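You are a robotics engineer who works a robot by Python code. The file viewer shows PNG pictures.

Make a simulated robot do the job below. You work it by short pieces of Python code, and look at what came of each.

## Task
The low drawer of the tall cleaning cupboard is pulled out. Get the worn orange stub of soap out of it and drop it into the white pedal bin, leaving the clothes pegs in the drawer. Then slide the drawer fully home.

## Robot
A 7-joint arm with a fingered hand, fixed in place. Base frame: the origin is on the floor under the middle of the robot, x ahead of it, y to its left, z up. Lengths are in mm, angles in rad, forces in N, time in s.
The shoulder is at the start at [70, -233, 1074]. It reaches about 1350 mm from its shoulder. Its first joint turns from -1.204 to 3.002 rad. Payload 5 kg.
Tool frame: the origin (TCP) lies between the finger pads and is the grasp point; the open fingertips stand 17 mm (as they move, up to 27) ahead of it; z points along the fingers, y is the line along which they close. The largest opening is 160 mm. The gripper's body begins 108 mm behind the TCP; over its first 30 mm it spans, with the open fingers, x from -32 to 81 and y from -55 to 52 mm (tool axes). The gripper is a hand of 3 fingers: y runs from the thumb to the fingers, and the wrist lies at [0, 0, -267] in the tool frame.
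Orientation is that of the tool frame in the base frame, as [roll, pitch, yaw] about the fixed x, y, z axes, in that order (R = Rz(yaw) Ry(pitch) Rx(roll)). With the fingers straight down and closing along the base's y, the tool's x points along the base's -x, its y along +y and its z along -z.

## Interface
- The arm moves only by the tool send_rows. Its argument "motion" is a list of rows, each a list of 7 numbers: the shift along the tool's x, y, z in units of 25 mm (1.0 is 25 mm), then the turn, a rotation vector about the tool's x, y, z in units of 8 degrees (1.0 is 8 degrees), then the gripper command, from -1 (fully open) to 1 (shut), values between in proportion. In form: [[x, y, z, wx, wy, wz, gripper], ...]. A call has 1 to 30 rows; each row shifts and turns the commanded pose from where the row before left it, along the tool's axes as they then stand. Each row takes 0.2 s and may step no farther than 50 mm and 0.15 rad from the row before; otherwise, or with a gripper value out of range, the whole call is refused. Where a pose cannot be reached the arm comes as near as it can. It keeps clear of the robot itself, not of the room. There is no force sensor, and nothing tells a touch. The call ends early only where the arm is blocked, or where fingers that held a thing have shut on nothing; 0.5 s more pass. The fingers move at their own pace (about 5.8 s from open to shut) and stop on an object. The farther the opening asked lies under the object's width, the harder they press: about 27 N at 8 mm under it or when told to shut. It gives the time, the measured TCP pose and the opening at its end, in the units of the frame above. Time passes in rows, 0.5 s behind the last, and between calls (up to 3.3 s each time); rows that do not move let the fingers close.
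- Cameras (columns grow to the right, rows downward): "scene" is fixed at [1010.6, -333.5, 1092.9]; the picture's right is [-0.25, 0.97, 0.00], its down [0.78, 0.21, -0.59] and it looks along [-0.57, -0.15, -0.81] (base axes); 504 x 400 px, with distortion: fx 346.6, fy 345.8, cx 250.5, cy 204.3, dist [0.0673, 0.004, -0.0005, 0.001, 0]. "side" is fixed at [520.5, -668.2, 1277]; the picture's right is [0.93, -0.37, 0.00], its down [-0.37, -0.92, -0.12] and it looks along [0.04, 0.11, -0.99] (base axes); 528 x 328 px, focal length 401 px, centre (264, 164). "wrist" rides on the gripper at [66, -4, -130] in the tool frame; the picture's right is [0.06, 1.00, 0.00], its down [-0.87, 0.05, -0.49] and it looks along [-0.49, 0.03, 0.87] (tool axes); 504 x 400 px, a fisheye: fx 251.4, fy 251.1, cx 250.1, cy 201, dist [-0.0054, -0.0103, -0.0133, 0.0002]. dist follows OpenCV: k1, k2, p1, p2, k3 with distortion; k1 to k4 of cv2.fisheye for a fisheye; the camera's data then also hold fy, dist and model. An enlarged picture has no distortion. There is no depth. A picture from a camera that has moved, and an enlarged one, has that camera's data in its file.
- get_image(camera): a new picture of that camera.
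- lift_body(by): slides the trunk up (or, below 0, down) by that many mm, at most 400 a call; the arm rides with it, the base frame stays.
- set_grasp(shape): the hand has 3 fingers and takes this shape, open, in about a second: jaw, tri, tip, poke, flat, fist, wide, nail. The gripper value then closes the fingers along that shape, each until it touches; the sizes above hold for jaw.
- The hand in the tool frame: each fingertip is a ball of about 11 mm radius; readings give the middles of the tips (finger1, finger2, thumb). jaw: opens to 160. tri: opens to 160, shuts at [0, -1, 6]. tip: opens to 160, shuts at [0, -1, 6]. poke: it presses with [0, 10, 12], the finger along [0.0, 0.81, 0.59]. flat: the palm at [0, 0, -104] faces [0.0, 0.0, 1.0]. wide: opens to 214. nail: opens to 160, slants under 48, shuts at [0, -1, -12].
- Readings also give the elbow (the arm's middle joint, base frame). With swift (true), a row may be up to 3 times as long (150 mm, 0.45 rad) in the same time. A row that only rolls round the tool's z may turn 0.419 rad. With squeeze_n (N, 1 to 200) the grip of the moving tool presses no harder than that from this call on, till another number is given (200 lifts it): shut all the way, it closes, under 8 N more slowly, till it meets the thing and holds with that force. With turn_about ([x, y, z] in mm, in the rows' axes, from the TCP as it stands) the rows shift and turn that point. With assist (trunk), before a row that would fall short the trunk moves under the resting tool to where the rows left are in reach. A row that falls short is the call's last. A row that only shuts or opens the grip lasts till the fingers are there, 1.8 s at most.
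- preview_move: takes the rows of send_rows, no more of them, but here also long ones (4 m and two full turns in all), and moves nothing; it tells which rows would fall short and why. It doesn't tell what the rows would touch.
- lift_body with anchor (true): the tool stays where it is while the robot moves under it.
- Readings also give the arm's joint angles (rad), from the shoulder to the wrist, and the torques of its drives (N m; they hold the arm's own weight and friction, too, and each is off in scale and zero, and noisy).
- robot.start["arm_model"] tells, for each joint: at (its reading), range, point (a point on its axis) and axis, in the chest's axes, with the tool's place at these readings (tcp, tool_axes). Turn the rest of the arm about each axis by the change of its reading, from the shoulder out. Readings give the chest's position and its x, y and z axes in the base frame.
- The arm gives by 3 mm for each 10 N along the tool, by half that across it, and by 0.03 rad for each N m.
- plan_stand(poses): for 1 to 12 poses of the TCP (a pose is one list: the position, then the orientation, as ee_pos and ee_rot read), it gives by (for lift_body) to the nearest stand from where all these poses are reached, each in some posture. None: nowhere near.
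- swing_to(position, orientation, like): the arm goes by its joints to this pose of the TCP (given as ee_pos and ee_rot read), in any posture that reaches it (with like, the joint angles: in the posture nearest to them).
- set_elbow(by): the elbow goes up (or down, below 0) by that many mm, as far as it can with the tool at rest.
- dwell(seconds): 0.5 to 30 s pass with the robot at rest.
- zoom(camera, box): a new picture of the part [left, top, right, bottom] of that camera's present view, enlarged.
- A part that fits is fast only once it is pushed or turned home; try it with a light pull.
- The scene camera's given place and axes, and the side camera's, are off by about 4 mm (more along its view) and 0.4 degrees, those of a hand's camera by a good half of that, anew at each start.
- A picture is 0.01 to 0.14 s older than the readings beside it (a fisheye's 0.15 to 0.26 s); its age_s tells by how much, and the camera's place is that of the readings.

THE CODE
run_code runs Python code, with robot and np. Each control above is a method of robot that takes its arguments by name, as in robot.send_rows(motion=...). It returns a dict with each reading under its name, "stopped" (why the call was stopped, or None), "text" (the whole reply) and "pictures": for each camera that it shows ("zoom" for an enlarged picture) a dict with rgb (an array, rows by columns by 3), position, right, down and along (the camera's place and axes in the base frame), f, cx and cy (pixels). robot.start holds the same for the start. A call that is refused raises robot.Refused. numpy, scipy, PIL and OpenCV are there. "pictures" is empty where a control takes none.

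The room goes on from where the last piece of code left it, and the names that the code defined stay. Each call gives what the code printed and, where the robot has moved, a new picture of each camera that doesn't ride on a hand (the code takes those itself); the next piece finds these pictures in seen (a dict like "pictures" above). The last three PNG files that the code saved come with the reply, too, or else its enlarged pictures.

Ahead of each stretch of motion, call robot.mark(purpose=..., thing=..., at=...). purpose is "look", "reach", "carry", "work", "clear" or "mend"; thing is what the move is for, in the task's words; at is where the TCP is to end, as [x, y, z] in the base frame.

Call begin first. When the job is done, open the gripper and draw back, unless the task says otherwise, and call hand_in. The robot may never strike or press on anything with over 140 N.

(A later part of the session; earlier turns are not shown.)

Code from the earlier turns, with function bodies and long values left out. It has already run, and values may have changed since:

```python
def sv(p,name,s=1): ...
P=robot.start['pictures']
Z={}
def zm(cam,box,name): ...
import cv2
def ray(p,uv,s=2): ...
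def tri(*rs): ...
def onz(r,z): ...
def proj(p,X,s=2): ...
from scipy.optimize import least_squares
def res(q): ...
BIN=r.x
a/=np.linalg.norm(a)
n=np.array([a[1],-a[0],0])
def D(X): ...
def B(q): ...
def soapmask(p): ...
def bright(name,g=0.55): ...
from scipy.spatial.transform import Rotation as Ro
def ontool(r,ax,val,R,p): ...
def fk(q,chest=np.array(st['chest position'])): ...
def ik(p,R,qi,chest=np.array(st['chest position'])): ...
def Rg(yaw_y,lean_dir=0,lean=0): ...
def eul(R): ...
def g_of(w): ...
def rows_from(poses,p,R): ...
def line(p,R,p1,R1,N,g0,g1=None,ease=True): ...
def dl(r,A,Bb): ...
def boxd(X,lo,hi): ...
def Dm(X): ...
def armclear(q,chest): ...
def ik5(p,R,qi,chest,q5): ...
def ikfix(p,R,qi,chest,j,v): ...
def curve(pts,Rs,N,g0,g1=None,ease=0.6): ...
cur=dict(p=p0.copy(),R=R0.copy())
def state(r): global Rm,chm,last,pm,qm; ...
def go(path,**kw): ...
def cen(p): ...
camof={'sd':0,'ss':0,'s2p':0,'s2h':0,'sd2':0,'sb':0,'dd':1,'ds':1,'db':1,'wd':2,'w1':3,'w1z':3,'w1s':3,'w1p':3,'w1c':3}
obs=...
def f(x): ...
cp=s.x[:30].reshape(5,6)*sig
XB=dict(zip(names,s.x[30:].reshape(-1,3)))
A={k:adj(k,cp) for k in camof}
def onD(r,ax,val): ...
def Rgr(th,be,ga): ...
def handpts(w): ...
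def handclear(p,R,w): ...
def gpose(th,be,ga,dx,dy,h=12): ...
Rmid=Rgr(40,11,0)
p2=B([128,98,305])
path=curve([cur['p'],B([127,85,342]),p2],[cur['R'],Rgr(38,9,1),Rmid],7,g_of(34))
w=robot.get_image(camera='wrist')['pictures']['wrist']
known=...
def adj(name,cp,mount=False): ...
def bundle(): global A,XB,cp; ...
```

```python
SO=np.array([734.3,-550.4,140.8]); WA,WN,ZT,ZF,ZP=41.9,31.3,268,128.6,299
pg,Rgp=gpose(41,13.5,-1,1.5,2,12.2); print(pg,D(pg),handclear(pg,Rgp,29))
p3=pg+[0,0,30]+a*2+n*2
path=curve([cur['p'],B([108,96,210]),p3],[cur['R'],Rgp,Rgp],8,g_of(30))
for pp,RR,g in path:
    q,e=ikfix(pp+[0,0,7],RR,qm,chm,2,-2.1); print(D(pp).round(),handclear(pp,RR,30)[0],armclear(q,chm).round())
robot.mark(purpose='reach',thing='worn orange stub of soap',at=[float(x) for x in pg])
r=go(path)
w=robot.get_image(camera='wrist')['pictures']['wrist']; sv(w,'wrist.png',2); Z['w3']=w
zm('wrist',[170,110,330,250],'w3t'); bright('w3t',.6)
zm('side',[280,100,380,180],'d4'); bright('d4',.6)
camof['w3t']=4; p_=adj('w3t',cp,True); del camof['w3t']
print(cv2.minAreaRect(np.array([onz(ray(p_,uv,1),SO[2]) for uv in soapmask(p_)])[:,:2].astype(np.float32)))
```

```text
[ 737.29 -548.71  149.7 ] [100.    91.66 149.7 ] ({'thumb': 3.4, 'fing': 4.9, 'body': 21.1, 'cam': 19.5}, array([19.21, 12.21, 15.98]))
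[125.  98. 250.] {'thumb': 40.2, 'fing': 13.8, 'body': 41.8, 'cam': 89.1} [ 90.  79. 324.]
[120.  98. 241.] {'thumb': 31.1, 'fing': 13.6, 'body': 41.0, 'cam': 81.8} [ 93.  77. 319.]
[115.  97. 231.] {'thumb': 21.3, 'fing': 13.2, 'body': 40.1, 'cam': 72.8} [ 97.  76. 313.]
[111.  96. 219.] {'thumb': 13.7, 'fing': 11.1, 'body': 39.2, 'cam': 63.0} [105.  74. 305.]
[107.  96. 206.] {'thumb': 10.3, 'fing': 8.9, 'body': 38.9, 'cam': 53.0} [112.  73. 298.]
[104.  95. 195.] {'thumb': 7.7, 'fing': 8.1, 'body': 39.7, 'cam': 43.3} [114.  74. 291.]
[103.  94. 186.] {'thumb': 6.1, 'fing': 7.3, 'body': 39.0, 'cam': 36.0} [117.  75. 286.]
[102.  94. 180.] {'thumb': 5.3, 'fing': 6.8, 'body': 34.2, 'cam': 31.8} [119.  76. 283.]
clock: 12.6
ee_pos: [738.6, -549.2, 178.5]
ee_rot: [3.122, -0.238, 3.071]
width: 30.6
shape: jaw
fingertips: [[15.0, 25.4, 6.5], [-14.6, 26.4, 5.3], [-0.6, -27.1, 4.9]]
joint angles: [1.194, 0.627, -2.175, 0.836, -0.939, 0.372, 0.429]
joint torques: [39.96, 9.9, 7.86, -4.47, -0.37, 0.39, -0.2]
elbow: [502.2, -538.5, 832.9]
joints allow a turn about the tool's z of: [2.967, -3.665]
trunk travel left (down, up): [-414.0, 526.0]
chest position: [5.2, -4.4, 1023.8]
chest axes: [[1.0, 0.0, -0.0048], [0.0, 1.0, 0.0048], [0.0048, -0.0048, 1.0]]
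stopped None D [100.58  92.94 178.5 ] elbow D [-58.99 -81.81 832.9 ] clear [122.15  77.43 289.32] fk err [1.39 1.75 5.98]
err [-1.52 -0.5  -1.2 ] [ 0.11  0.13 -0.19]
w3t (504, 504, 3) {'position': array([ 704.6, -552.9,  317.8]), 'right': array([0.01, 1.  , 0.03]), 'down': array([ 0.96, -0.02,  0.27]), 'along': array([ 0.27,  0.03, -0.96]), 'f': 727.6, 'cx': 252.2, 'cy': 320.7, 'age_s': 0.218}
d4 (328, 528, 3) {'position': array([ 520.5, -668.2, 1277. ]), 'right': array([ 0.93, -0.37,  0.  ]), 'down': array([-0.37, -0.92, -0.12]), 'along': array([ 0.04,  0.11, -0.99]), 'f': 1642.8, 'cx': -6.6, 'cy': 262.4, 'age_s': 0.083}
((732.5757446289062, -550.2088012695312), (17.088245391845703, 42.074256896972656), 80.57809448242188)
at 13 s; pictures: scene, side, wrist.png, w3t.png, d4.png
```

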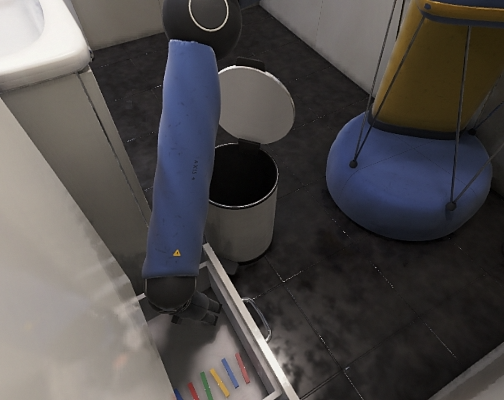

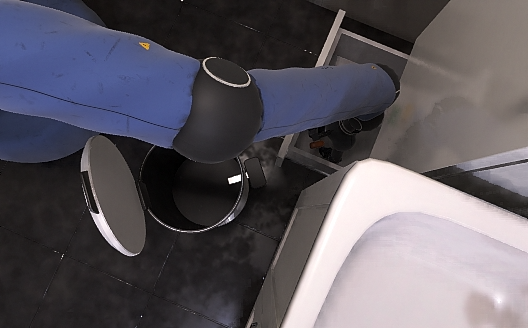

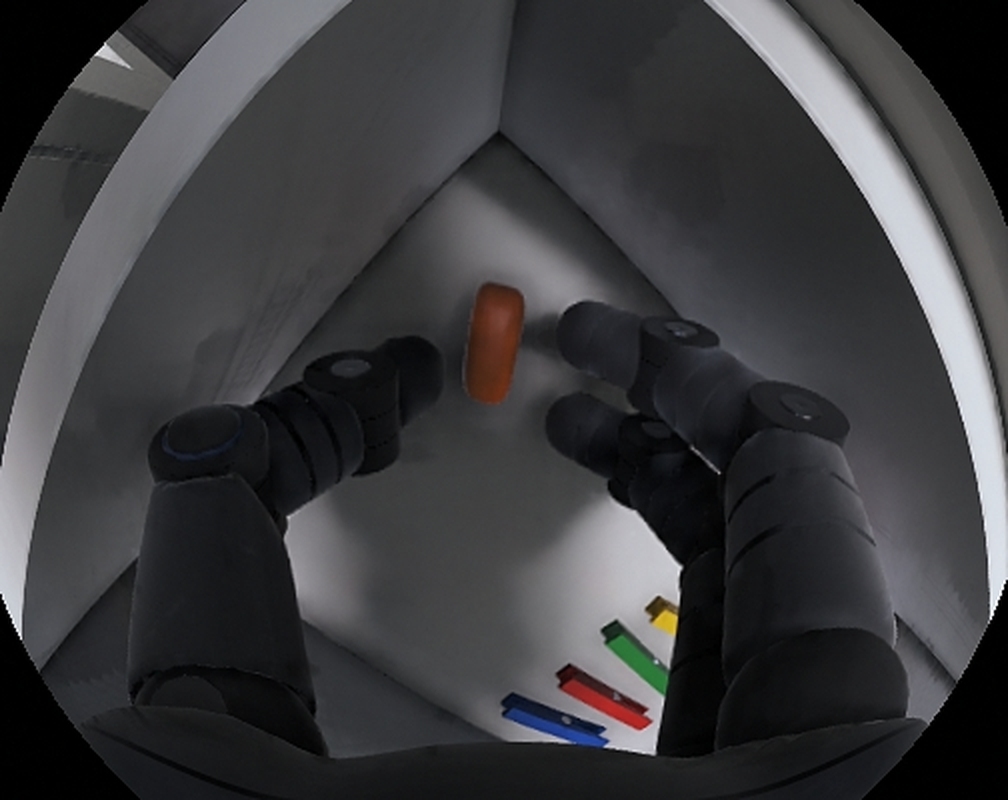

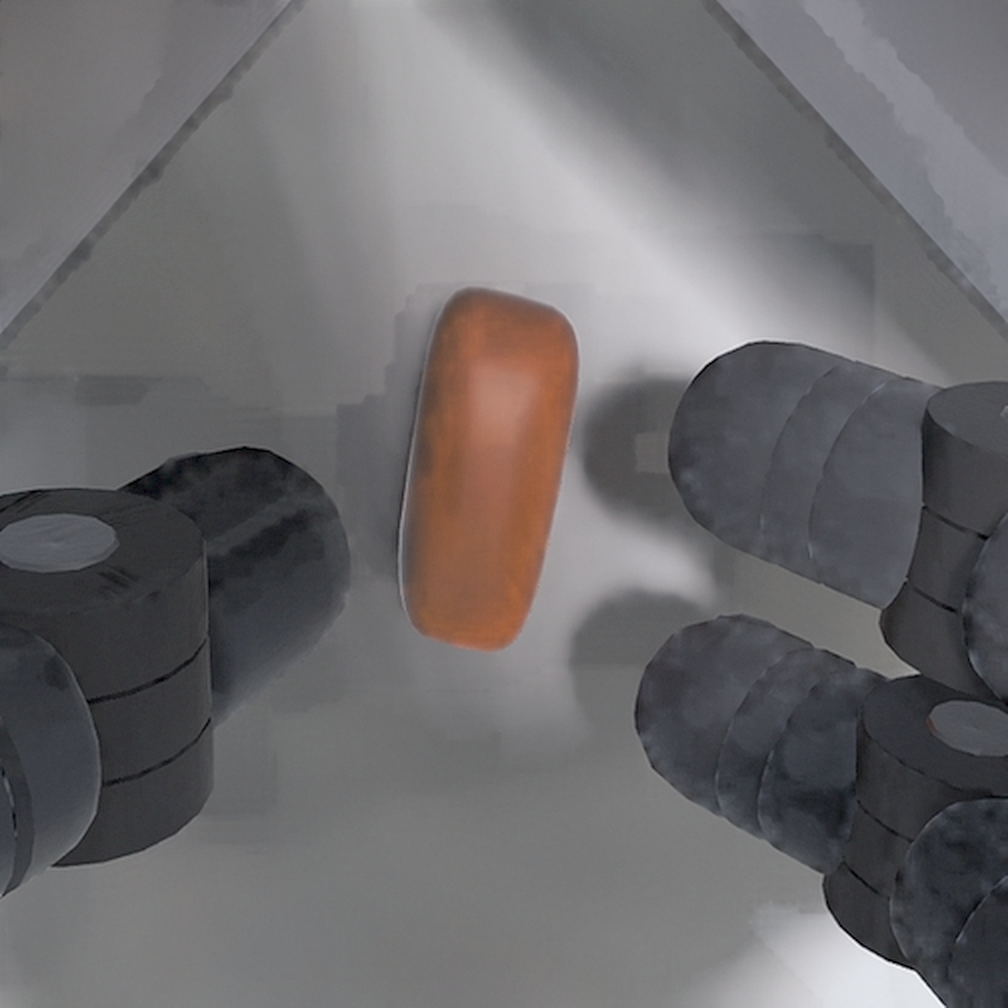

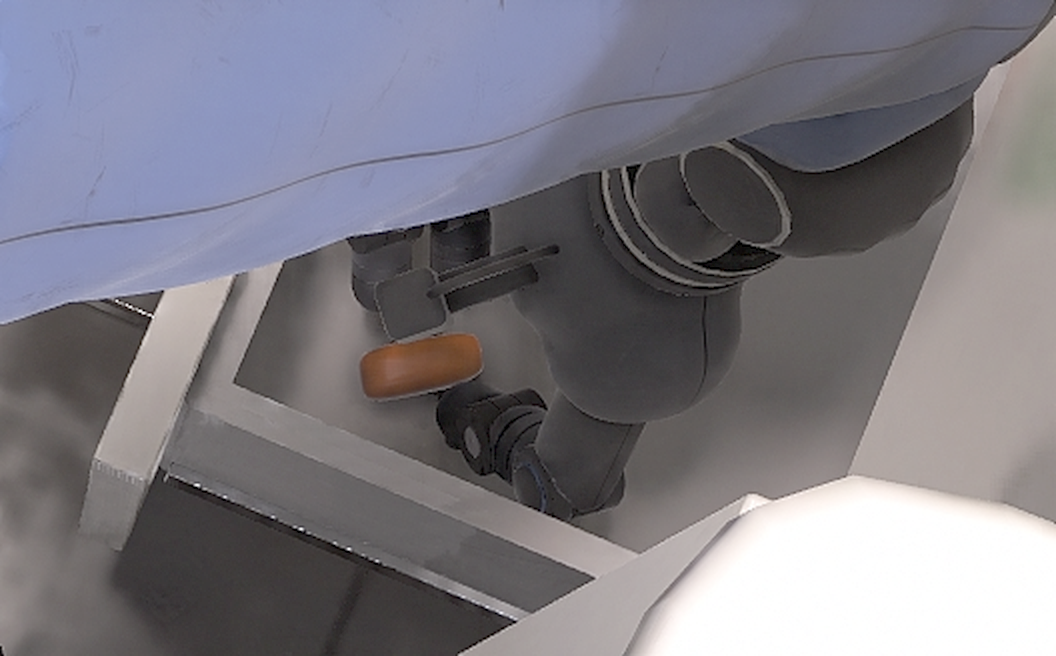

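```python
tg=pg+[0.5,0.3,0.9]
path=line(cur['p'],cur['R'],tg,Rgp,4,g_of(30))+[(tg,Rgp,g_of(30)),(tg,Rgp,1.0)]
r=go(path,squeeze_n=9)
w=robot.get_image(camera='wrist')['pictures']['wrist']; sv(w,'wrist.png',2)
zm('wrist',[170,110,330,250],'w4t'); bright('w4t',.6)
zm('side',[280,100,380,180],'d5'); bright('d5',.6)
```

```text
clock: 15.6
ee_pos: [737.9, -547.7, 149.7]
ee_rot: [3.12, -0.234, 3.072]
width: 14.1
shape: jaw
fingertips: [[15.4, 16.8, 5.9], [-14.3, 17.8, 5.7], [-0.1, -16.1, 3.6]]
joint angles: [1.145, 0.588, -2.173, 0.752, -0.915, 0.4, 0.414]
joint torques: [36.78, 10.66, 5.65, -4.68, -0.65, 0.01, -0.14]
elbow: [501.6, -518.0, 803.8]
joints allow a turn about the tool's z of: [3.142, -3.665]
trunk travel left (down, up): [-414.0, 526.0]
chest position: [4.9, -4.1, 1023.8]
chest axes: [[1.0, 0.0, -0.0045], [0.0, 1.0, 0.0045], [0.0045, -0.0045, 1.0]]
stopped None D [101.15  91.39 149.7 ] elbow D [-44.92 -96.72 803.8 ] clear [133.94  79.19 271.23] fk err [1.33 2.07 6.96]
err [ 0.11  0.71 -0.9 ] [ 0.21 -0.11 -0.16]
w4t (504, 504, 3) {'position': array([ 703.5, -551.9,  291.2]), 'right': array([0.01, 1.  , 0.04]), 'down': array([ 0.96, -0.02,  0.28]), 'along': array([ 0.28,  0.03, -0.96]), 'f': 727.6, 'cx': 252.2, 'cy': 320.7, 'age_s': 0.219}
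d5 (328, 528, 3) {'position': array([ 520.5, -668.2, 1277. ]), 'right': array([ 0.93, -0.37,  0.  ]), 'down': array([-0.37, -0.92, -0.12]), 'along': array([ 0.04,  0.11, -0.99]), 'f': 1642.8, 'cx': -6.6, 'cy': 262.4, 'age_s': 0.118}
at 16 s; pictures: scene, side, wrist.png, w4t.png, d5.png
```

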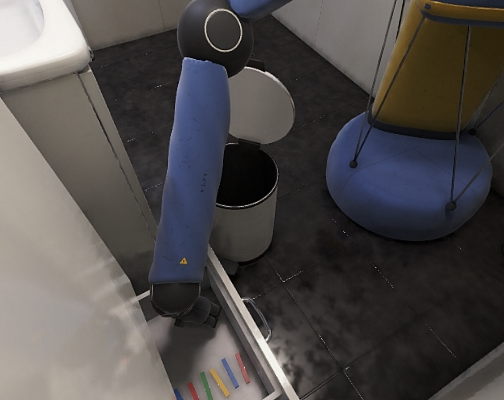

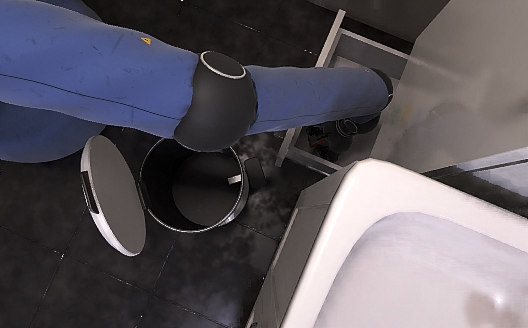

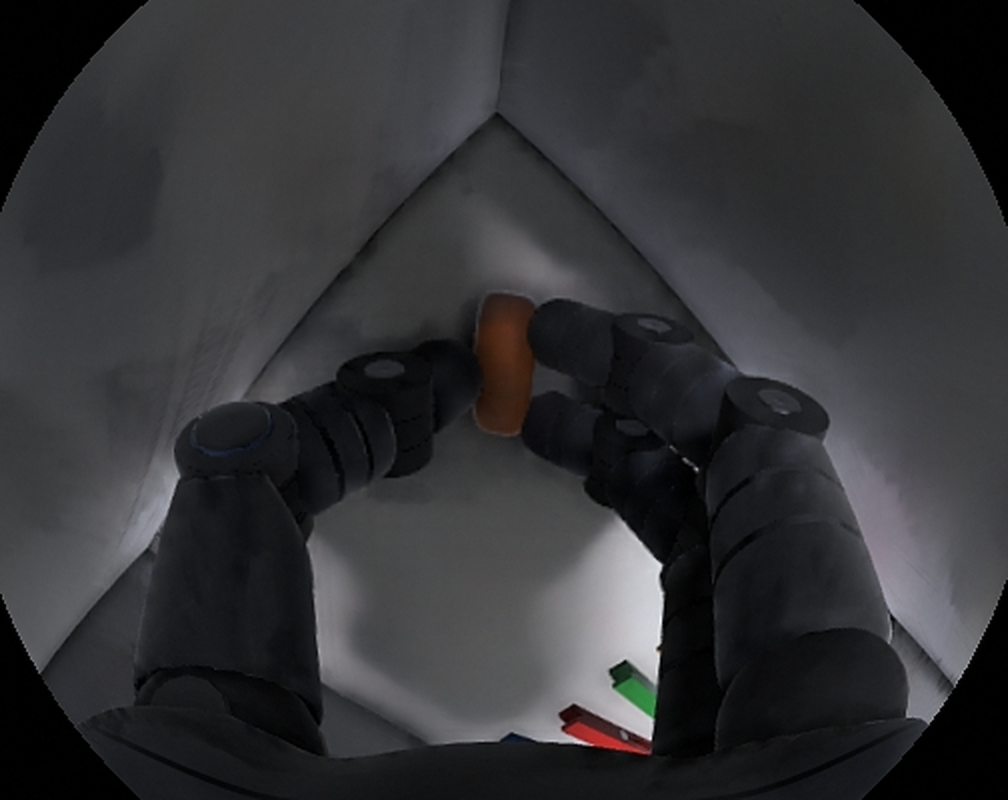

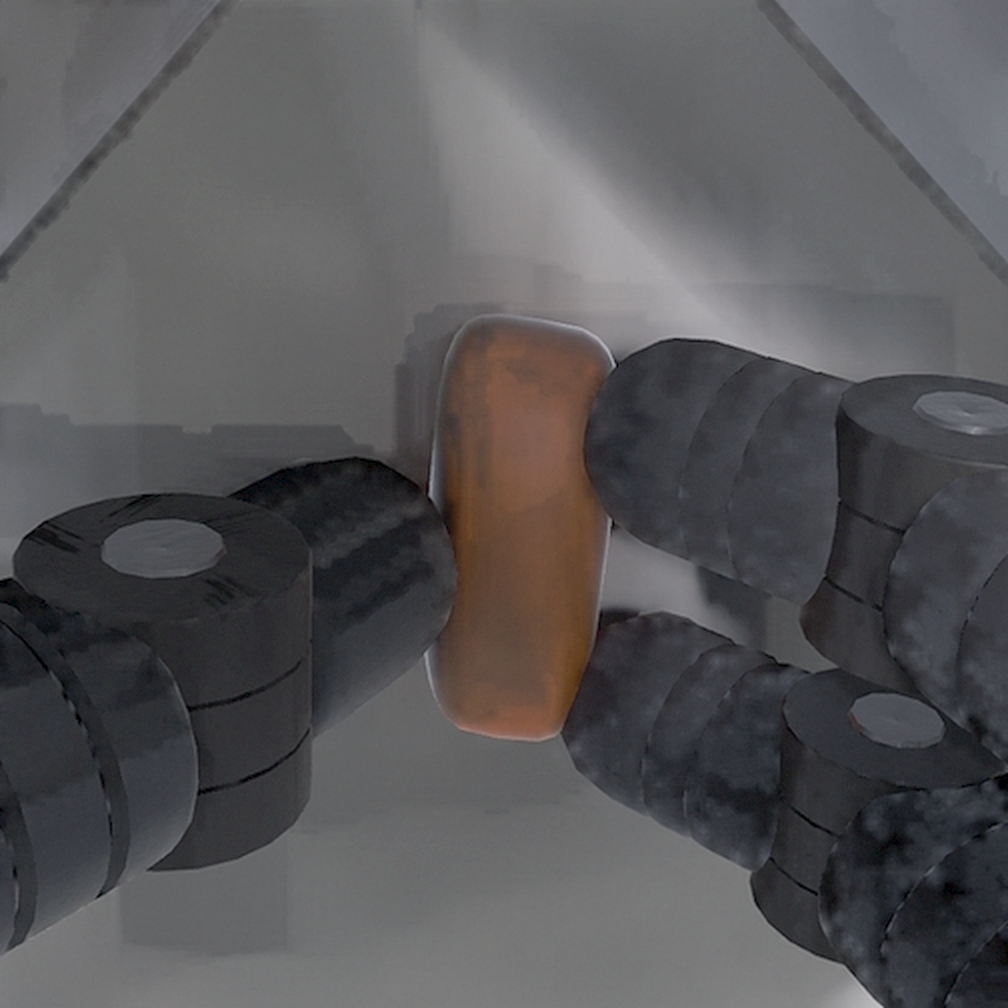

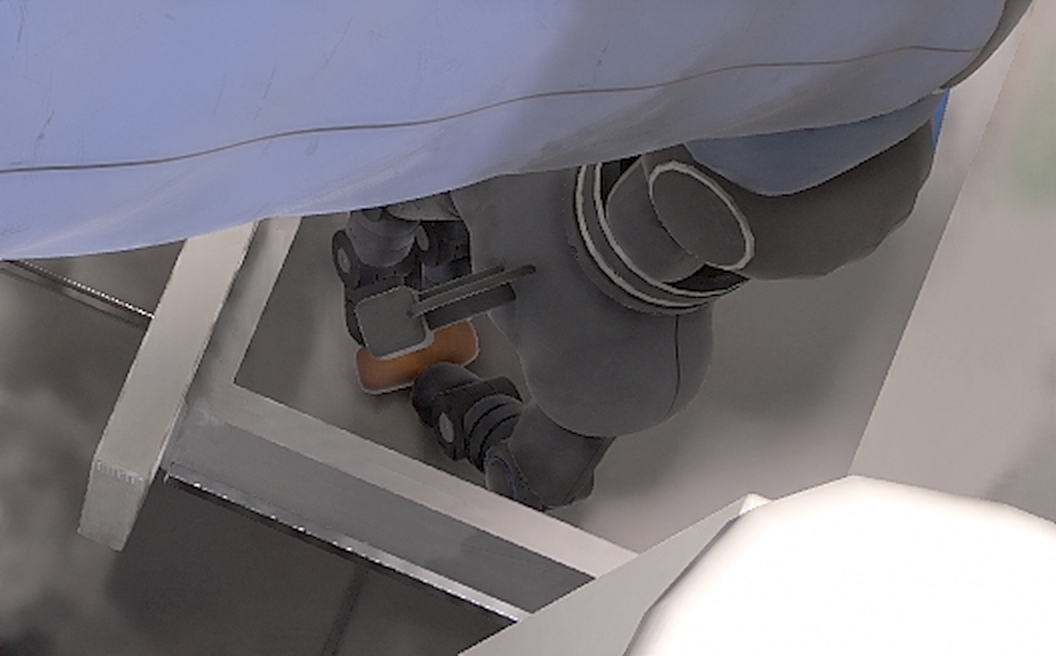

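```python
drop=np.array([412,-535,385.])
robot.mark(purpose='carry',thing='worn orange stub of soap',at=[float(x) for x in drop])
p4=B([120,96,228])
path=curve([cur['p'],B([104,94,178]),p4],[cur['R'],Rgp,Rgr(40,11.5,0)],8,1.0)
print([min(handclear(pp,RR,15)[0].values()) for pp,RR,g in path])
r=go(path)
zm('wrist',[170,110,330,250],'w5t'); bright('w5t',.6)
zm('side',[290,100,390,180],'d6'); bright('d6',.6)
```

```text
[6.6, 7.7, 9.0, 9.3, 9.6, 9.8, 12.7, 16.0]
clock: 17.7
ee_pos: [753.4, -538.8, 227.4]
ee_rot: [3.135, -0.205, 3.053]
width: 12.7
shape: jaw
fingertips: [[15.4, 16.8, 5.9], [-14.3, 17.8, 5.7], [0.1, -17.2, 4.7]]
joint angles: [1.278, 0.682, -2.161, 0.977, -0.967, 0.298, 0.494]
joint torques: [39.12, 7.86, 9.33, -3.78, -0.44, 0.45, -0.3]
elbow: [499.5, -561.9, 872.5]
joints allow a turn about the tool's z of: [2.793, -3.665]
trunk travel left (down, up): [-414.0, 526.0]
chest position: [5.2, -4.5, 1023.5]
chest axes: [[1.0, 0.0, -0.0048], [0.0, 1.0, 0.0049], [0.0048, -0.0049, 1.0]]
stopped None D [118.4   96.05 227.4 ] elbow D [-77.45 -67.17 872.5 ] clear [100.14  80.8  318.57] fk err [2.01 2.45 6.63]
err [-1.09 -1.17 -0.6 ] [ 0.39  0.21 -0.15]
w5t (504, 504, 3) {'position': array([ 716. , -539.2,  366.8]), 'right': array([0.03, 1.  , 0.02]), 'down': array([ 0.95, -0.03,  0.3 ]), 'along': array([ 0.3 ,  0.01, -0.95]), 'f': 727.6, 'cx': 252.2, 'cy': 320.7, 'age_s': 0.239}
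d6 (328, 528, 3) {'position': array([ 520.5, -668.2, 1277. ]), 'right': array([ 0.93, -0.37,  0.  ]), 'down': array([-0.37, -0.92, -0.12]), 'along': array([ 0.04,  0.11, -0.99]), 'f': 1642.8, 'cx': -47.6, 'cy': 262.4, 'age_s': 0.104}
at 18 s; pictures: scene, side, w5t.png, d6.png
```

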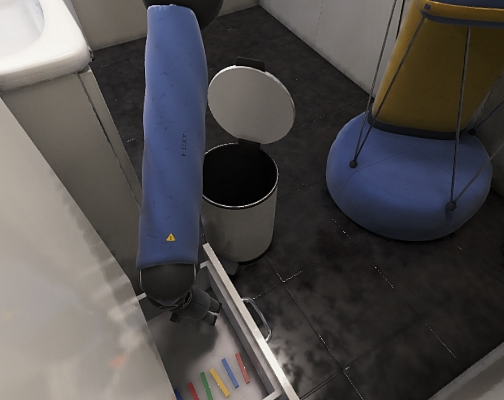

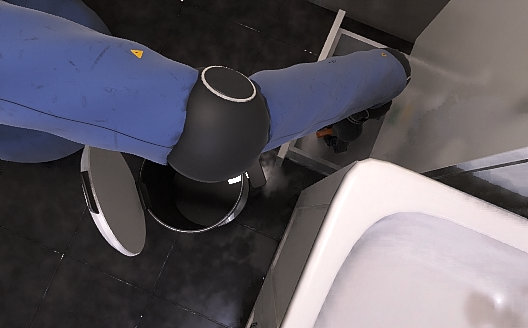

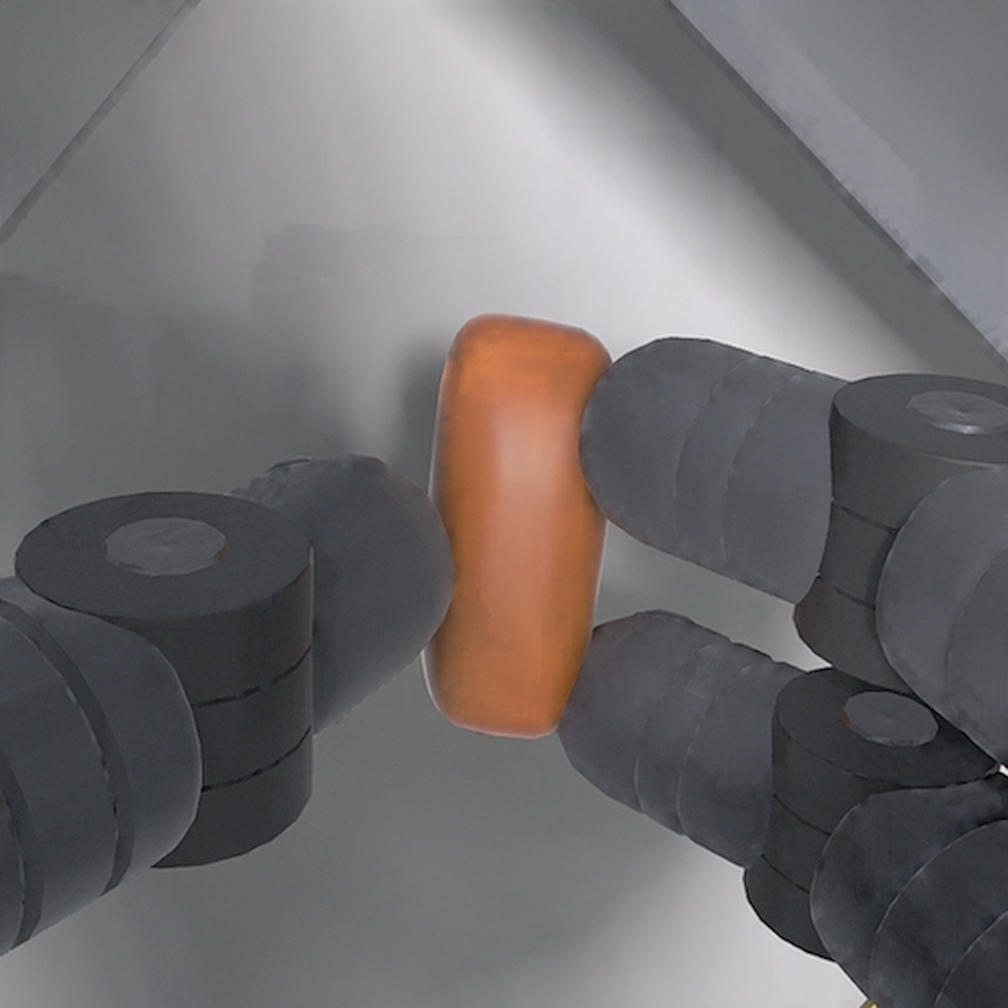

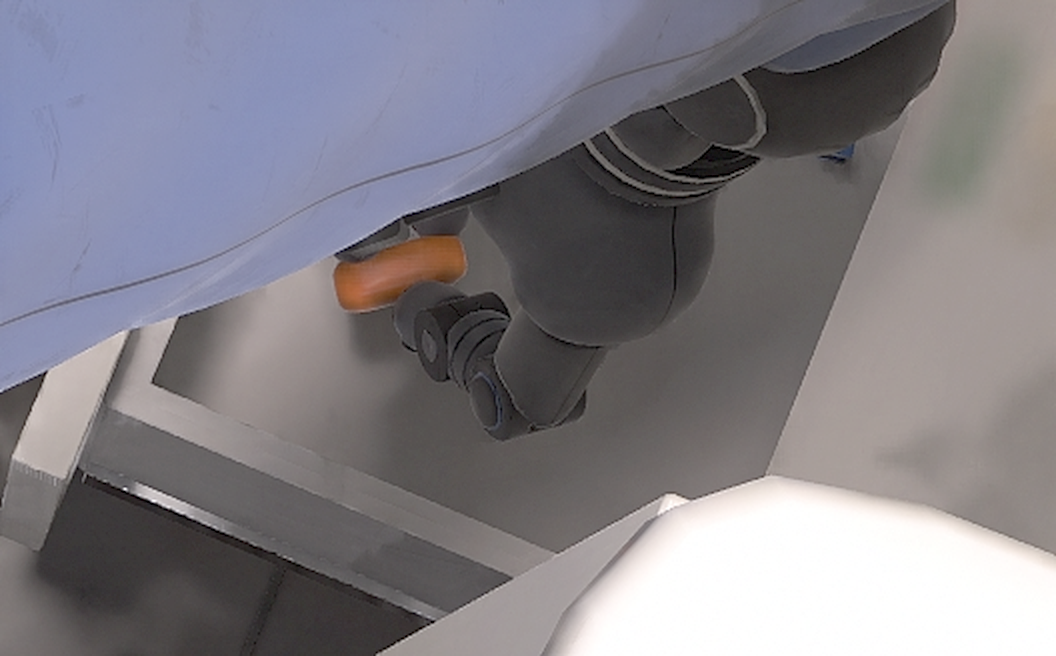

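```python
w0=P['wrist']
print('lid sides',onz(ray(w0,(140,88)),475),onz(ray(w0,(600,98)),475),'top inner',onz(ray(w0,(330,35)),595))
drop=np.array([408,-536,358.]); Rd=Rg(62)
path=curve([cur['p'],B([140,90,300]),B([135,45,358]),B([85,-25,392]),np.array([520,-520,402.]),np.array([440,-534,390.]),drop],[cur['R'],Rgr(39,7,2),Rgr(36,2,2),Rg(76),Rg(69),Rg(64),Rd],24,1.0)
q=qm.copy()
for pp,RR,g in path:
    q,e=ikfix(pp+[0,0,7],RR,q,chm,2,-2.1); print(pp.round(),D(pp).round(),min(handclear(pp,RR,15)[0].values()),armclear(q,chm).round(),q)
Rp=Rg(45,135,50)
rows=rows_from(path+[(np.array([440,-525,410.]),Rd,.5),(B([30,-130,410]),Rg(52,135,20),.5),(B([208,-50,262]),Rp,1),(B([208,200,262]),Rp,1)],cur['p'],cur['R'])
print(robot.preview_move(motion=rows)['text'])
for nn in (-50,80,200):
    for q3 in (-1.5,-2.1):
        q,e=ikfix(B([208,nn,269]),Rp,qm,chm,2,q3); print(nn,q,e,armclear(q,chm))
```

```text
lid sides [ 246.   -690.75  475.  ] [ 273.52 -404.23  475.  ] top inner [ 267.39 -511.24  595.  ]
[ 757. -535.  238.] [124.  96. 238.] 16.6 [ 94.  83. 319.] [ 1.27  0.71 -2.1   1.   -1.01  0.25  0.48]
[ 761. -531.  251.] [129.  95. 251.] 15.9 [ 90.  86. 326.] [ 1.3   0.72 -2.1   1.05 -1.01  0.22  0.5 ]
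[ 763. -526.  266.] [134.  94. 266.] 19.1 [ 85.  91. 334.] [ 1.32  0.74 -2.1   1.09 -1.01  0.2   0.53]
[ 765. -522.  283.] [138.  93. 283.] 24.8 [ 82.  97. 343.] [ 1.35  0.76 -2.1   1.15 -1.02  0.16  0.56]
[ 764. -519.  300.] [140.  90. 300.] 26.3 [ 79. 104. 351.] [ 1.38  0.78 -2.1   1.21 -1.02  0.13  0.59]
[ 758. -514.  319.] [139.  82. 319.] 33.5 [ 76. 116. 361.] [ 1.41  0.82 -2.1   1.29 -1.02  0.09  0.64]
[ 746. -504.  339.] [138.  66. 339.] 47.2 [ 78. 134. 369.] [ 1.44  0.86 -2.1   1.39 -1.02  0.04  0.69]
[ 731. -493.  356.] [135.  48. 356.] 63.1 [ 83. 156. 375.] [ 1.47  0.9  -2.1   1.49 -1.01 -0.02  0.76]
[ 714. -484.  369.] [129.  29. 369.] 75.0 [ 89. 173. 372.] [ 1.49  0.94 -2.1   1.57 -1.01 -0.05  0.81]
[ 689. -478.  380.] [115.   7. 380.] 86.4 [ 97. 192. 365.] [ 1.5   0.99 -2.1   1.66 -1.01 -0.08  0.86]
[ 661. -476.  389.] [ 97. -13. 389.] 96.3 [106. 211. 353.] [ 1.51  1.04 -2.1   1.74 -1.01 -0.12  0.9 ]
[ 636. -478.  393.] [ 79. -30. 393.] 102.3 [115. 225. 341.] [ 1.52  1.08 -2.1   1.8  -1.01 -0.15  0.93]
[ 612. -484.  396.] [ 57. -43. 396.] 107.0 [122. 235. 322.] [ 1.51  1.13 -2.1   1.85 -1.01 -0.17  0.96]
[ 586. -494.  399.] [ 32. -54. 399.] 112.0 [129. 244. 296.] [ 1.51  1.18 -2.1   1.89 -1.02 -0.2   0.97]
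[ 561. -505.  401.] [  6. -64. 401.] 118.1 [136. 253. 271.] [ 1.51  1.23 -2.1   1.93 -1.02 -0.22  0.98]
[ 536. -515.  402.] [-18. -74. 402.] 127.7 [145. 262. 247.] [ 1.5   1.27 -2.1   1.97 -1.02 -0.24  0.98]
[ 513. -522.  402.] [-40. -86. 402.] 133.6 [155. 275. 223.] [ 1.49  1.32 -2.1   2.   -1.02 -0.26  0.99]
[ 489. -527.  400.] [-60. -99. 400.] 140.6 [166. 290. 200.] [ 1.48  1.36 -2.1   2.03 -1.01 -0.28  1.  ]
[ 467. -530.  397.] [ -78. -112.  397.] 149.1 [178. 305. 178.] [ 1.46  1.39 -2.1   2.06 -1.   -0.3   1.01]
[ 449. -533.  393.] [ -93. -124.  393.] 157.7 [188. 319. 159.] [ 1.44  1.42 -2.1   2.08 -0.99 -0.32  1.01]
[ 434. -535.  387.] [-104. -133.  387.] 164.5 [196. 331. 144.] [ 1.42  1.43 -2.1   2.09 -0.97 -0.34  1.02]
[ 423. -535.  378.] [-113. -140.  378.] 167.6 [203. 340. 133.] [ 1.39  1.44 -2.1   2.1  -0.94 -0.35  1.02]
[ 414. -536.  367.] [-119. -146.  367.] 169.3 [209. 347. 124.] [ 1.36  1.44 -2.1   2.09 -0.91 -0.37  1.01]
[ 408. -536.  358.] [-124. -150.  358.] 170.7 [212. 352. 118.] [ 1.34  1.44 -2.1   2.09 -0.89 -0.38  1.01]
every row is in reach
fingertips at the last pose, as now bent (base frame): [[897.0, -534.0, 246.0], [911.0, -547.0, 269.0], [880.0, -564.0, 258.0]]
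-50 [ 0.7   0.8  -1.5   1.7  -0.36 -1.48  0.86] 4.747560389782417 [243.35 386.79 108.67]
-50 [ 1.14  0.57 -2.1   1.61 -1.27 -1.21  2.13] 7.28448107353026e-12 [184.82 307.44 272.61]
80 [ 0.77  0.83 -1.5   1.52 -0.25 -1.26  0.71] 3.250662112035451e-13 [216.97 291.16 138.63]
80 [ 1.19  0.69 -2.1   1.48 -0.75 -1.1   1.55] 5.954579017420641e-13 [162.23 290.61 285.82]
200 [ 0.84  0.8  -1.5   1.29 -0.28 -1.05  0.67] 1.2537404951434033e-11 [157.84 171.16 169.03]
200 [ 1.2   0.71 -2.1   1.26 -0.53 -0.91  1.28] 5.207709753095368e-13 [147.58 171.16 291.42]
at 18 s; pictures: scene, side
```

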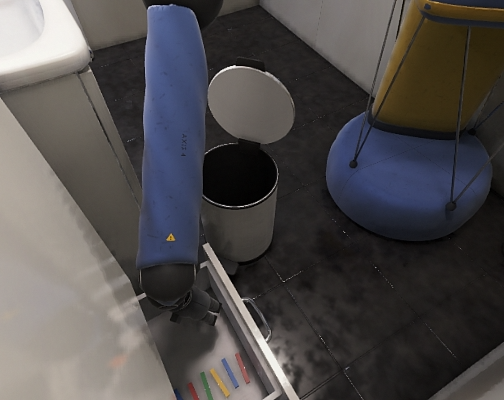

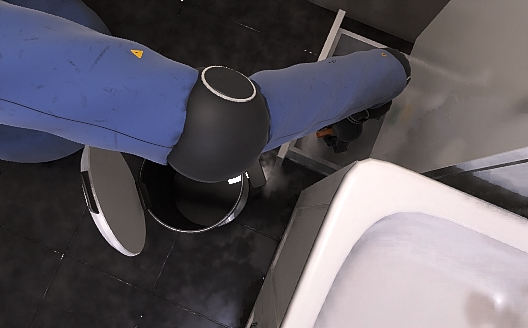

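```python
robot.mark(purpose='carry',thing='worn orange stub of soap',at=[float(x) for x in drop])
r=go(path)
w=robot.get_image(camera='wrist')['pictures']['wrist']; sv(w,'wrist.png',2)
zm('scene',[170,90,310,230],'sb2'); bright('sb2',.7)
```

```text
clock: 23.1
ee_pos: [404.4, -537.3, 356.4]
ee_rot: [3.14, -0.002, 2.653]
width: 12.7
shape: jaw
fingertips: [[15.4, 16.8, 5.9], [-14.3, 17.8, 5.7], [0.1, -17.2, 4.7]]
joint angles: [1.374, 1.429, -2.152, 2.091, -0.88, -0.384, 1.021]
joint torques: [17.04, 7.75, 10.8, 4.66, 0.19, 0.32, -0.17]
elbow: [174.9, -784.3, 981.7]
joints allow a turn about the tool's z of: [1.92, -4.014]
trunk travel left (down, up): [-414.0, 526.0]
chest position: [1.5, -5.5, 1022.5]
chest axes: [[1.0, -0.0001, -0.0021], [0.0001, 1.0, 0.0059], [0.0021, -0.0059, 1.0]]
stopped None D [-127.29 -151.82  356.4 ] elbow D [-464.23 -139.49  981.7 ] clear [215.77 356.73 113.54] fk err [-1.19  4.26  4.66]
err [-3.6 -1.3 -1.6] [0.13 0.06 0.01]
sb2 (396, 504, 3) {'position': array([1010.6, -333.5, 1092.9]), 'right': array([-0.25,  0.97,  0.  ]), 'down': array([ 0.78,  0.21, -0.59]), 'along': array([-0.57, -0.15, -0.81]), 'f': 983.4, 'cx': 281.6, 'cy': 322.4, 'age_s': 0.076}
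at 23 s; pictures: scene, side, wrist.png, sb2.png
```

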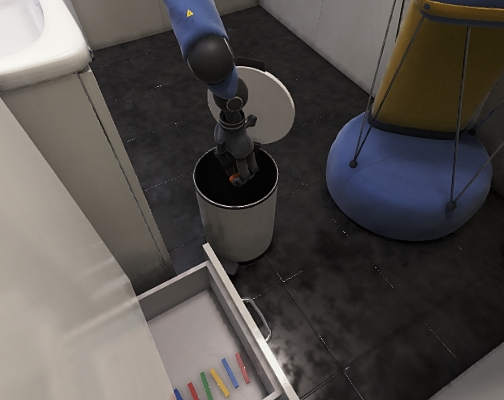

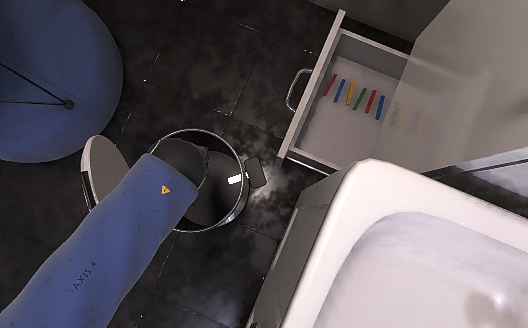

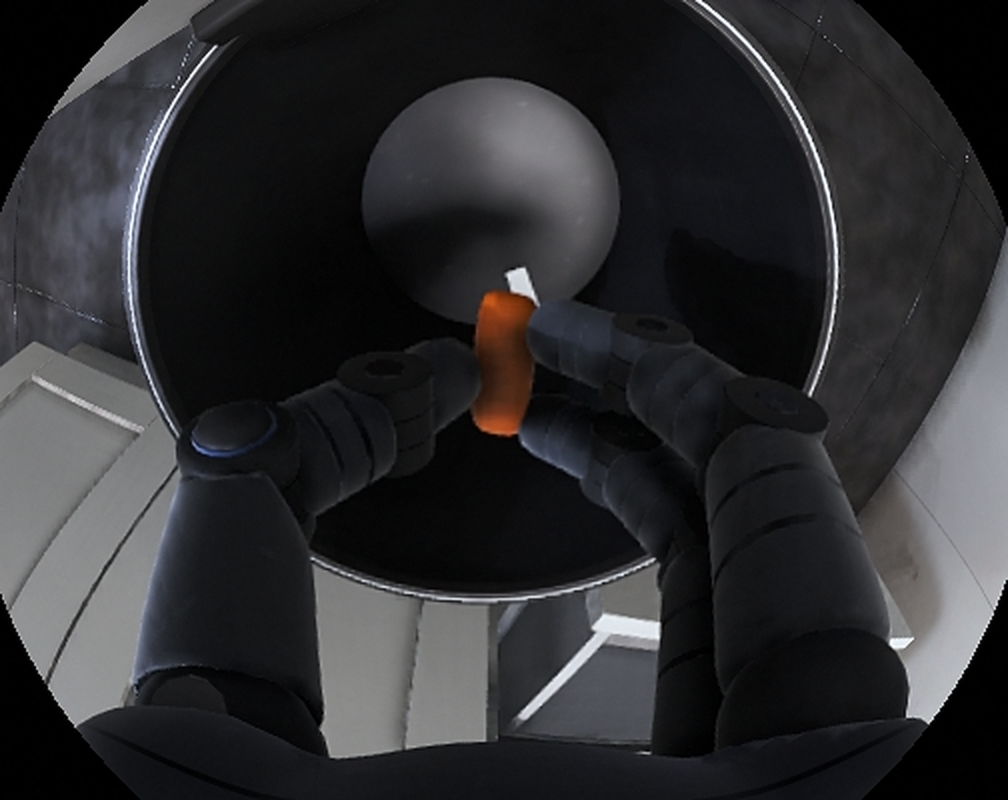

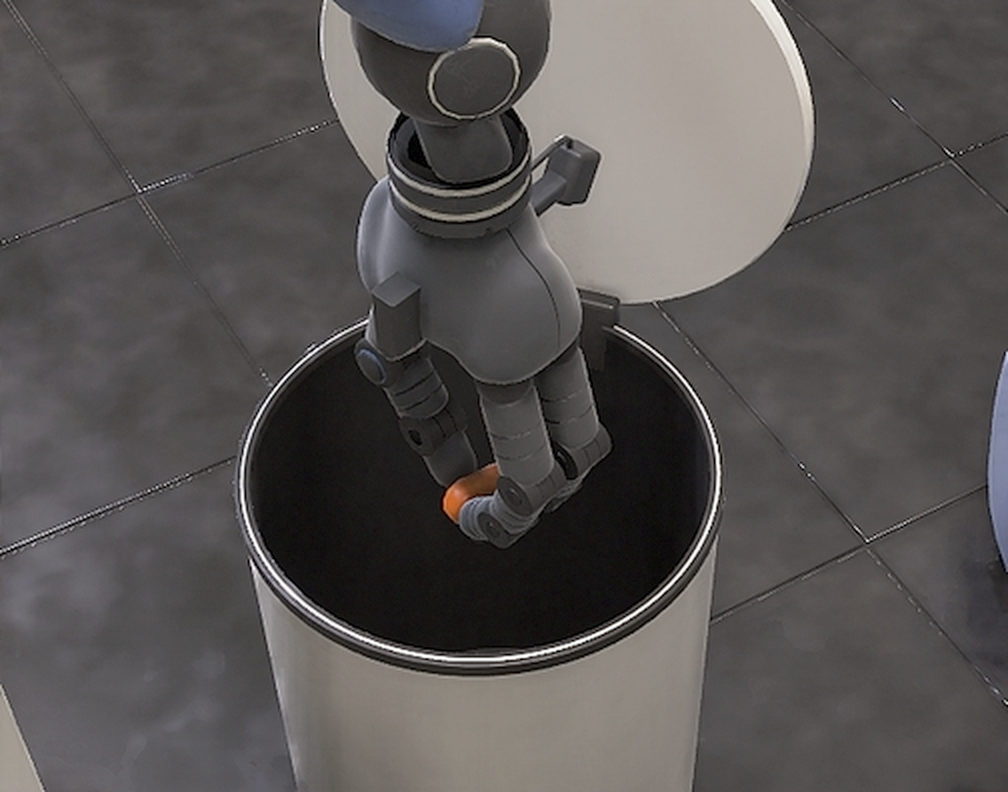

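```python
robot.mark(purpose='clear',thing='worn orange stub of soap',at=[float(x) for x in drop])
r=go([(cur['p'],cur['R'],g_of(40))])
w=robot.get_image(camera='wrist')['pictures']['wrist']; sv(w,'wrist.png',2)
# door plane and handle, with the adjusted cameras
print(D(tri(ray(A['wd'],(652,826)),ray(A['dd'],(747,135)))[0]),D(tri(ray(A['wd'],(141,485)),ray(A['sd'],(68,218)))[0]))
print('handle',D(tri(ray(A['sd'],(712,402)),ray(A['dd'],(302,305)),ray(A['wd'],(733,352)))[0]),onD(ray(A['wd'],(617,322)),1,1),onD(ray(A['wd'],(750,445)),1,1))
```

```text
clock: 24.4
ee_pos: [404.7, -537.2, 356.5]
ee_rot: [3.14, -0.002, 2.653]
width: 40.3
shape: jaw
fingertips: [[15.3, 30.1, 5.1], [-14.8, 30.3, 6.1], [-0.6, -32.4, 4.3]]
joint angles: [1.375, 1.429, -2.152, 2.091, -0.88, -0.384, 1.021]
joint torques: [16.33, 8.13, 10.28, 4.65, 0.26, 0.27, -0.2]
elbow: [174.9, -784.3, 981.7]
joints allow a turn about the tool's z of: [1.92, -4.014]
trunk travel left (down, up): [-414.0, 526.0]
chest position: [1.5, -5.5, 1022.5]
chest axes: [[1.0, 0.0, -0.0021], [0.0, 1.0, 0.0059], [0.0021, -0.0059, 1.0]]
stopped None D [-127.   -151.68  356.5 ] elbow D [-464.23 -139.49  981.7 ] clear [215.58 356.44 113.99] fk err [-0.83  4.16  4.9 ]
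err [-3.3 -1.2 -1.5] [0.13 0.06 0.01]
[417.36 210.84 303.46] [ -0.06 211.27 304.34]
handle [210.89 -39.97 195.09] [145.38   1.   195.73] [274.93   1.   197.49]
at 24 s; pictures: scene, side, wrist.png
```

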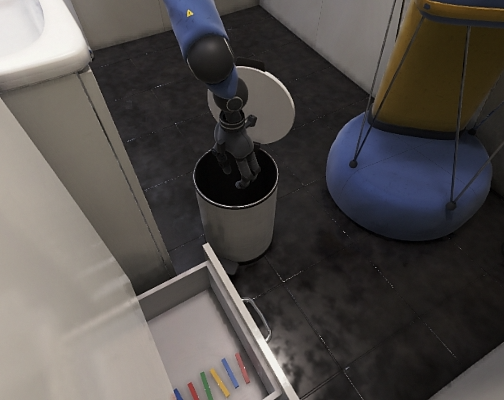

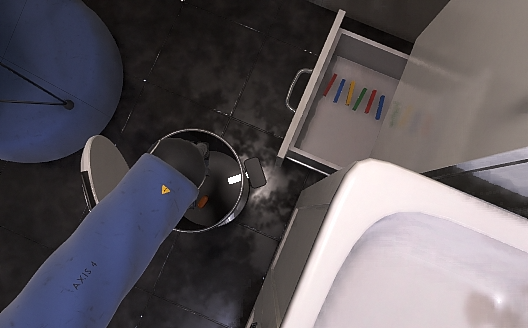

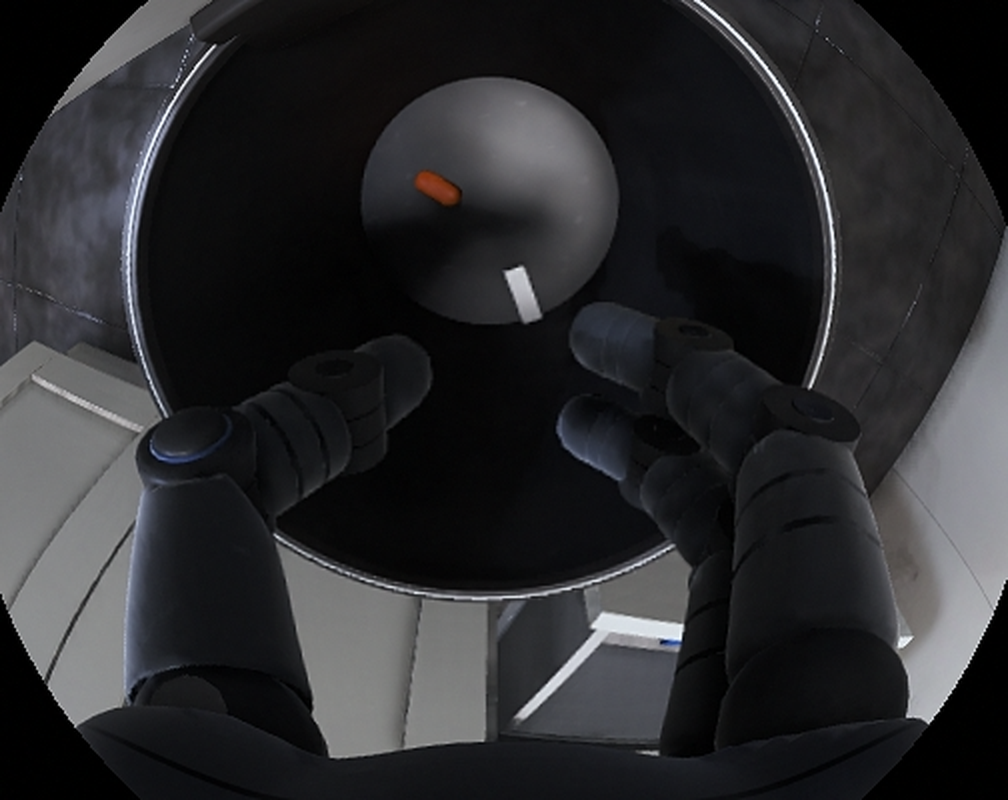

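```python
Rp=Rg(45,135,42)
ps=B([198,-42,258])
path=curve([cur['p'],np.array([428,-526,395.]),B([20,-135,400]),B([150,-95,315]),ps],[cur['R'],Rg(60,135,1),Rg(53,135,15),Rg(47,135,34),Rp],19,1.0)
q=qm.copy()
def binclear(p,R):
    pts,tips=handpts(30); X=np.vstack(list(pts.values())+[tips+[0,0,11]])@R.T+p
    rr=np.linalg.norm(X[:,:2]-BIN[:2],axis=1)
    return round(np.hypot(rr-120,np.maximum(X[:,2]-352,0)).min()),round(boxd(X,[240,-665,350],[285,-405,610]).min())
for pp,RR,g in path:
    q,e=ikfix(pp+[0,0,6],RR,q,chm,2,-2.1); print(pp.round(),D(pp).round(),min(handclear(pp,RR,15)[0].values()),binclear(pp,RR),armclear(q,chm).round(),q)
off=(Rp@np.array([-15,11,6]))@n+11; print('tip lead',off)
push=line(ps,Rp,B([198,211-off-6,258]),Rp,22,1.0)
print(robot.preview_move(motion=rows_from(path+push[1::2],cur['p'],cur['R']))['text'])
```

```text
[ 412. -534.  370.] [-120. -148.  370.] 172.1 (51, 42) [211. 350. 122.] [ 1.37  1.44 -2.1   2.1  -0.92 -0.37  1.04]
[ 419. -531.  385.] [-113. -146.  385.] 174.7 (55, 48) [209. 347. 128.] [ 1.4   1.45 -2.1   2.12 -0.96 -0.37  1.07]
[ 428. -526.  395.] [-103. -143.  395.] 174.5 (57, 56) [208. 343. 135.] [ 1.43  1.44 -2.1   2.13 -0.98 -0.37  1.11]
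[ 440. -516.  397.] [ -87. -141.  397.] 169.7 (46, 65) [213. 346. 141.] [ 1.43  1.41 -2.1   2.14 -0.98 -0.42  1.17]
[ 457. -501.  398.] [ -65. -140.  398.] 165.3 (34, 78) [215. 350. 151.] [ 1.43  1.36 -2.1   2.16 -0.99 -0.48  1.25]
[ 477. -483.  399.] [ -37. -139.  399.] 163.7 (27, 94) [210. 355. 164.] [ 1.43  1.3  -2.1   2.16 -1.   -0.54  1.35]
[ 499. -463.  400.] [  -8. -137.  400.] 163.3 (36, 112) [202. 359. 178.] [ 1.43  1.23 -2.1   2.17 -1.03 -0.6   1.46]
[ 521. -445.  400.] [  20. -135.  400.] 162.3 (36, 132) [192. 357. 192.] [ 1.43  1.16 -2.1   2.16 -1.07 -0.66  1.58]
[ 541. -430.  395.] [  46. -131.  395.] 157.3 (49, 153) [182. 350. 206.] [ 1.41  1.09 -2.1   2.15 -1.09 -0.72  1.67]
[ 563. -416.  383.] [  71. -126.  383.] 145.8 (58, 176) [170. 338. 222.] [ 1.39  1.01 -2.1   2.11 -1.11 -0.79  1.75]
[ 585. -404.  366.] [  95. -119.  366.] 130.3 (67, 200) [159. 325. 241.] [ 1.36  0.94 -2.1   2.06 -1.13 -0.85  1.82]
[ 606. -394.  346.] [ 117. -111.  346.] 113.4 (71, 224) [152. 313. 259.] [ 1.32  0.87 -2.1   2.   -1.14 -0.9   1.87]
[ 626. -386.  328.] [ 136. -102.  328.] 97.3 (83, 245) [149. 303. 270.] [ 1.29  0.81 -2.1   1.94 -1.15 -0.95  1.92]
[ 644. -381.  312.] [153. -93. 312.] 83.3 (98, 261) [151. 296. 273.] [ 1.27  0.76 -2.1   1.88 -1.16 -0.99  1.96]
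[ 661. -378.  299.] [166. -83. 299.] 69.2 (113, 276) [154. 294. 276.] [ 1.25  0.73 -2.1   1.82 -1.15 -1.02  1.96]
[ 677. -379.  286.] [178. -71. 286.] 55.4 (126, 290) [158. 294. 277.] [ 1.23  0.7  -2.1   1.77 -1.12 -1.04  1.94]
[ 692. -381.  274.] [187. -59. 274.] 43.9 (137, 303) [162. 295. 278.] [ 1.21  0.68 -2.1   1.72 -1.09 -1.05  1.92]
[ 703. -383.  265.] [193. -50. 265.] 34.3 (146, 313) [165. 297. 278.] [ 1.2   0.67 -2.1   1.68 -1.06 -1.06  1.9 ]
[ 712. -385.  258.] [198. -42. 258.] 27.0 (152, 320) [168. 298. 278.] [ 1.19  0.66 -2.1   1.65 -1.04 -1.07  1.88]
tip lead 26.163434384340583
every row is in reach
fingertips at the last pose, as now bent (base frame): [[883.0, -515.0, 243.0], [899.0, -531.0, 263.0], [847.0, -566.0, 254.0]]
at 24 s; pictures: scene, side
```

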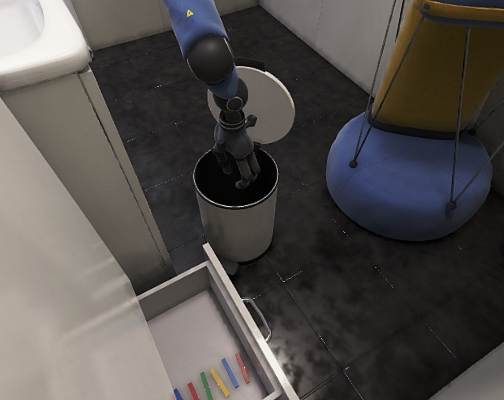

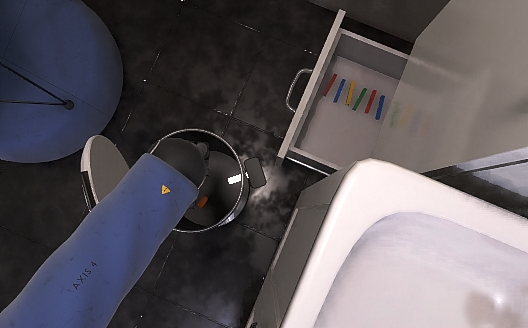

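```python
G=g_of(3)
path=[(p_,R_,G) for p_,R_,_ in path]
robot.mark(purpose='reach',thing='low drawer',at=[float(x) for x in ps])
r=go(path,squeeze_n=200)
w=robot.get_image(camera='wrist')['pictures']['wrist']; sv(w,'wrist.png',2)
zm('scene',[180,230,350,380],'s7'); bright('s7',.7)
```

```text
clock: 28.7
ee_pos: [710.7, -385.8, 257.1]
ee_rot: [3.14, 0.727, 2.353]
width: 0.0
shape: jaw
fingertips: [[14.7, 9.6, 5.7], [-15.0, 6.7, 5.3], [0.6, -5.2, 3.4]]
joint angles: [1.201, 0.646, -2.126, 1.656, -1.04, -1.068, 1.906]
joint torques: [34.42, 6.7, 10.76, 3.46, -0.32, -0.81, -0.28]
elbow: [499.3, -547.1, 837.7]
joints allow a turn about the tool's z of: [4.712, -5.236]
trunk travel left (down, up): [-414.0, 526.0]
chest position: [3.5, -2.1, 1022.5]
chest axes: [[1.0, -0.0001, -0.0043], [0.0001, 1.0, 0.004], [0.0043, -0.004, 1.0]]
stopped None D [196.41 -42.32 257.1 ] elbow D [-67.12 -77.78 837.7 ] clear [168.82 296.47 282.13] fk err [1.04 6.71 5.83]
err [-1.35 -0.9  -0.9 ] [ 0.29  0.2  -0.12]
s7 (396, 504, 3) {'position': array([1010.6, -333.5, 1092.9]), 'right': array([-0.25,  0.97,  0.  ]), 'down': array([ 0.78,  0.21, -0.59]), 'along': array([-0.57, -0.15, -0.81]), 'f': 928.7, 'cx': 213.8, 'cy': -68.6, 'age_s': 0.101}
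at 29 s; pictures: scene, side, wrist.png, s7.png
```

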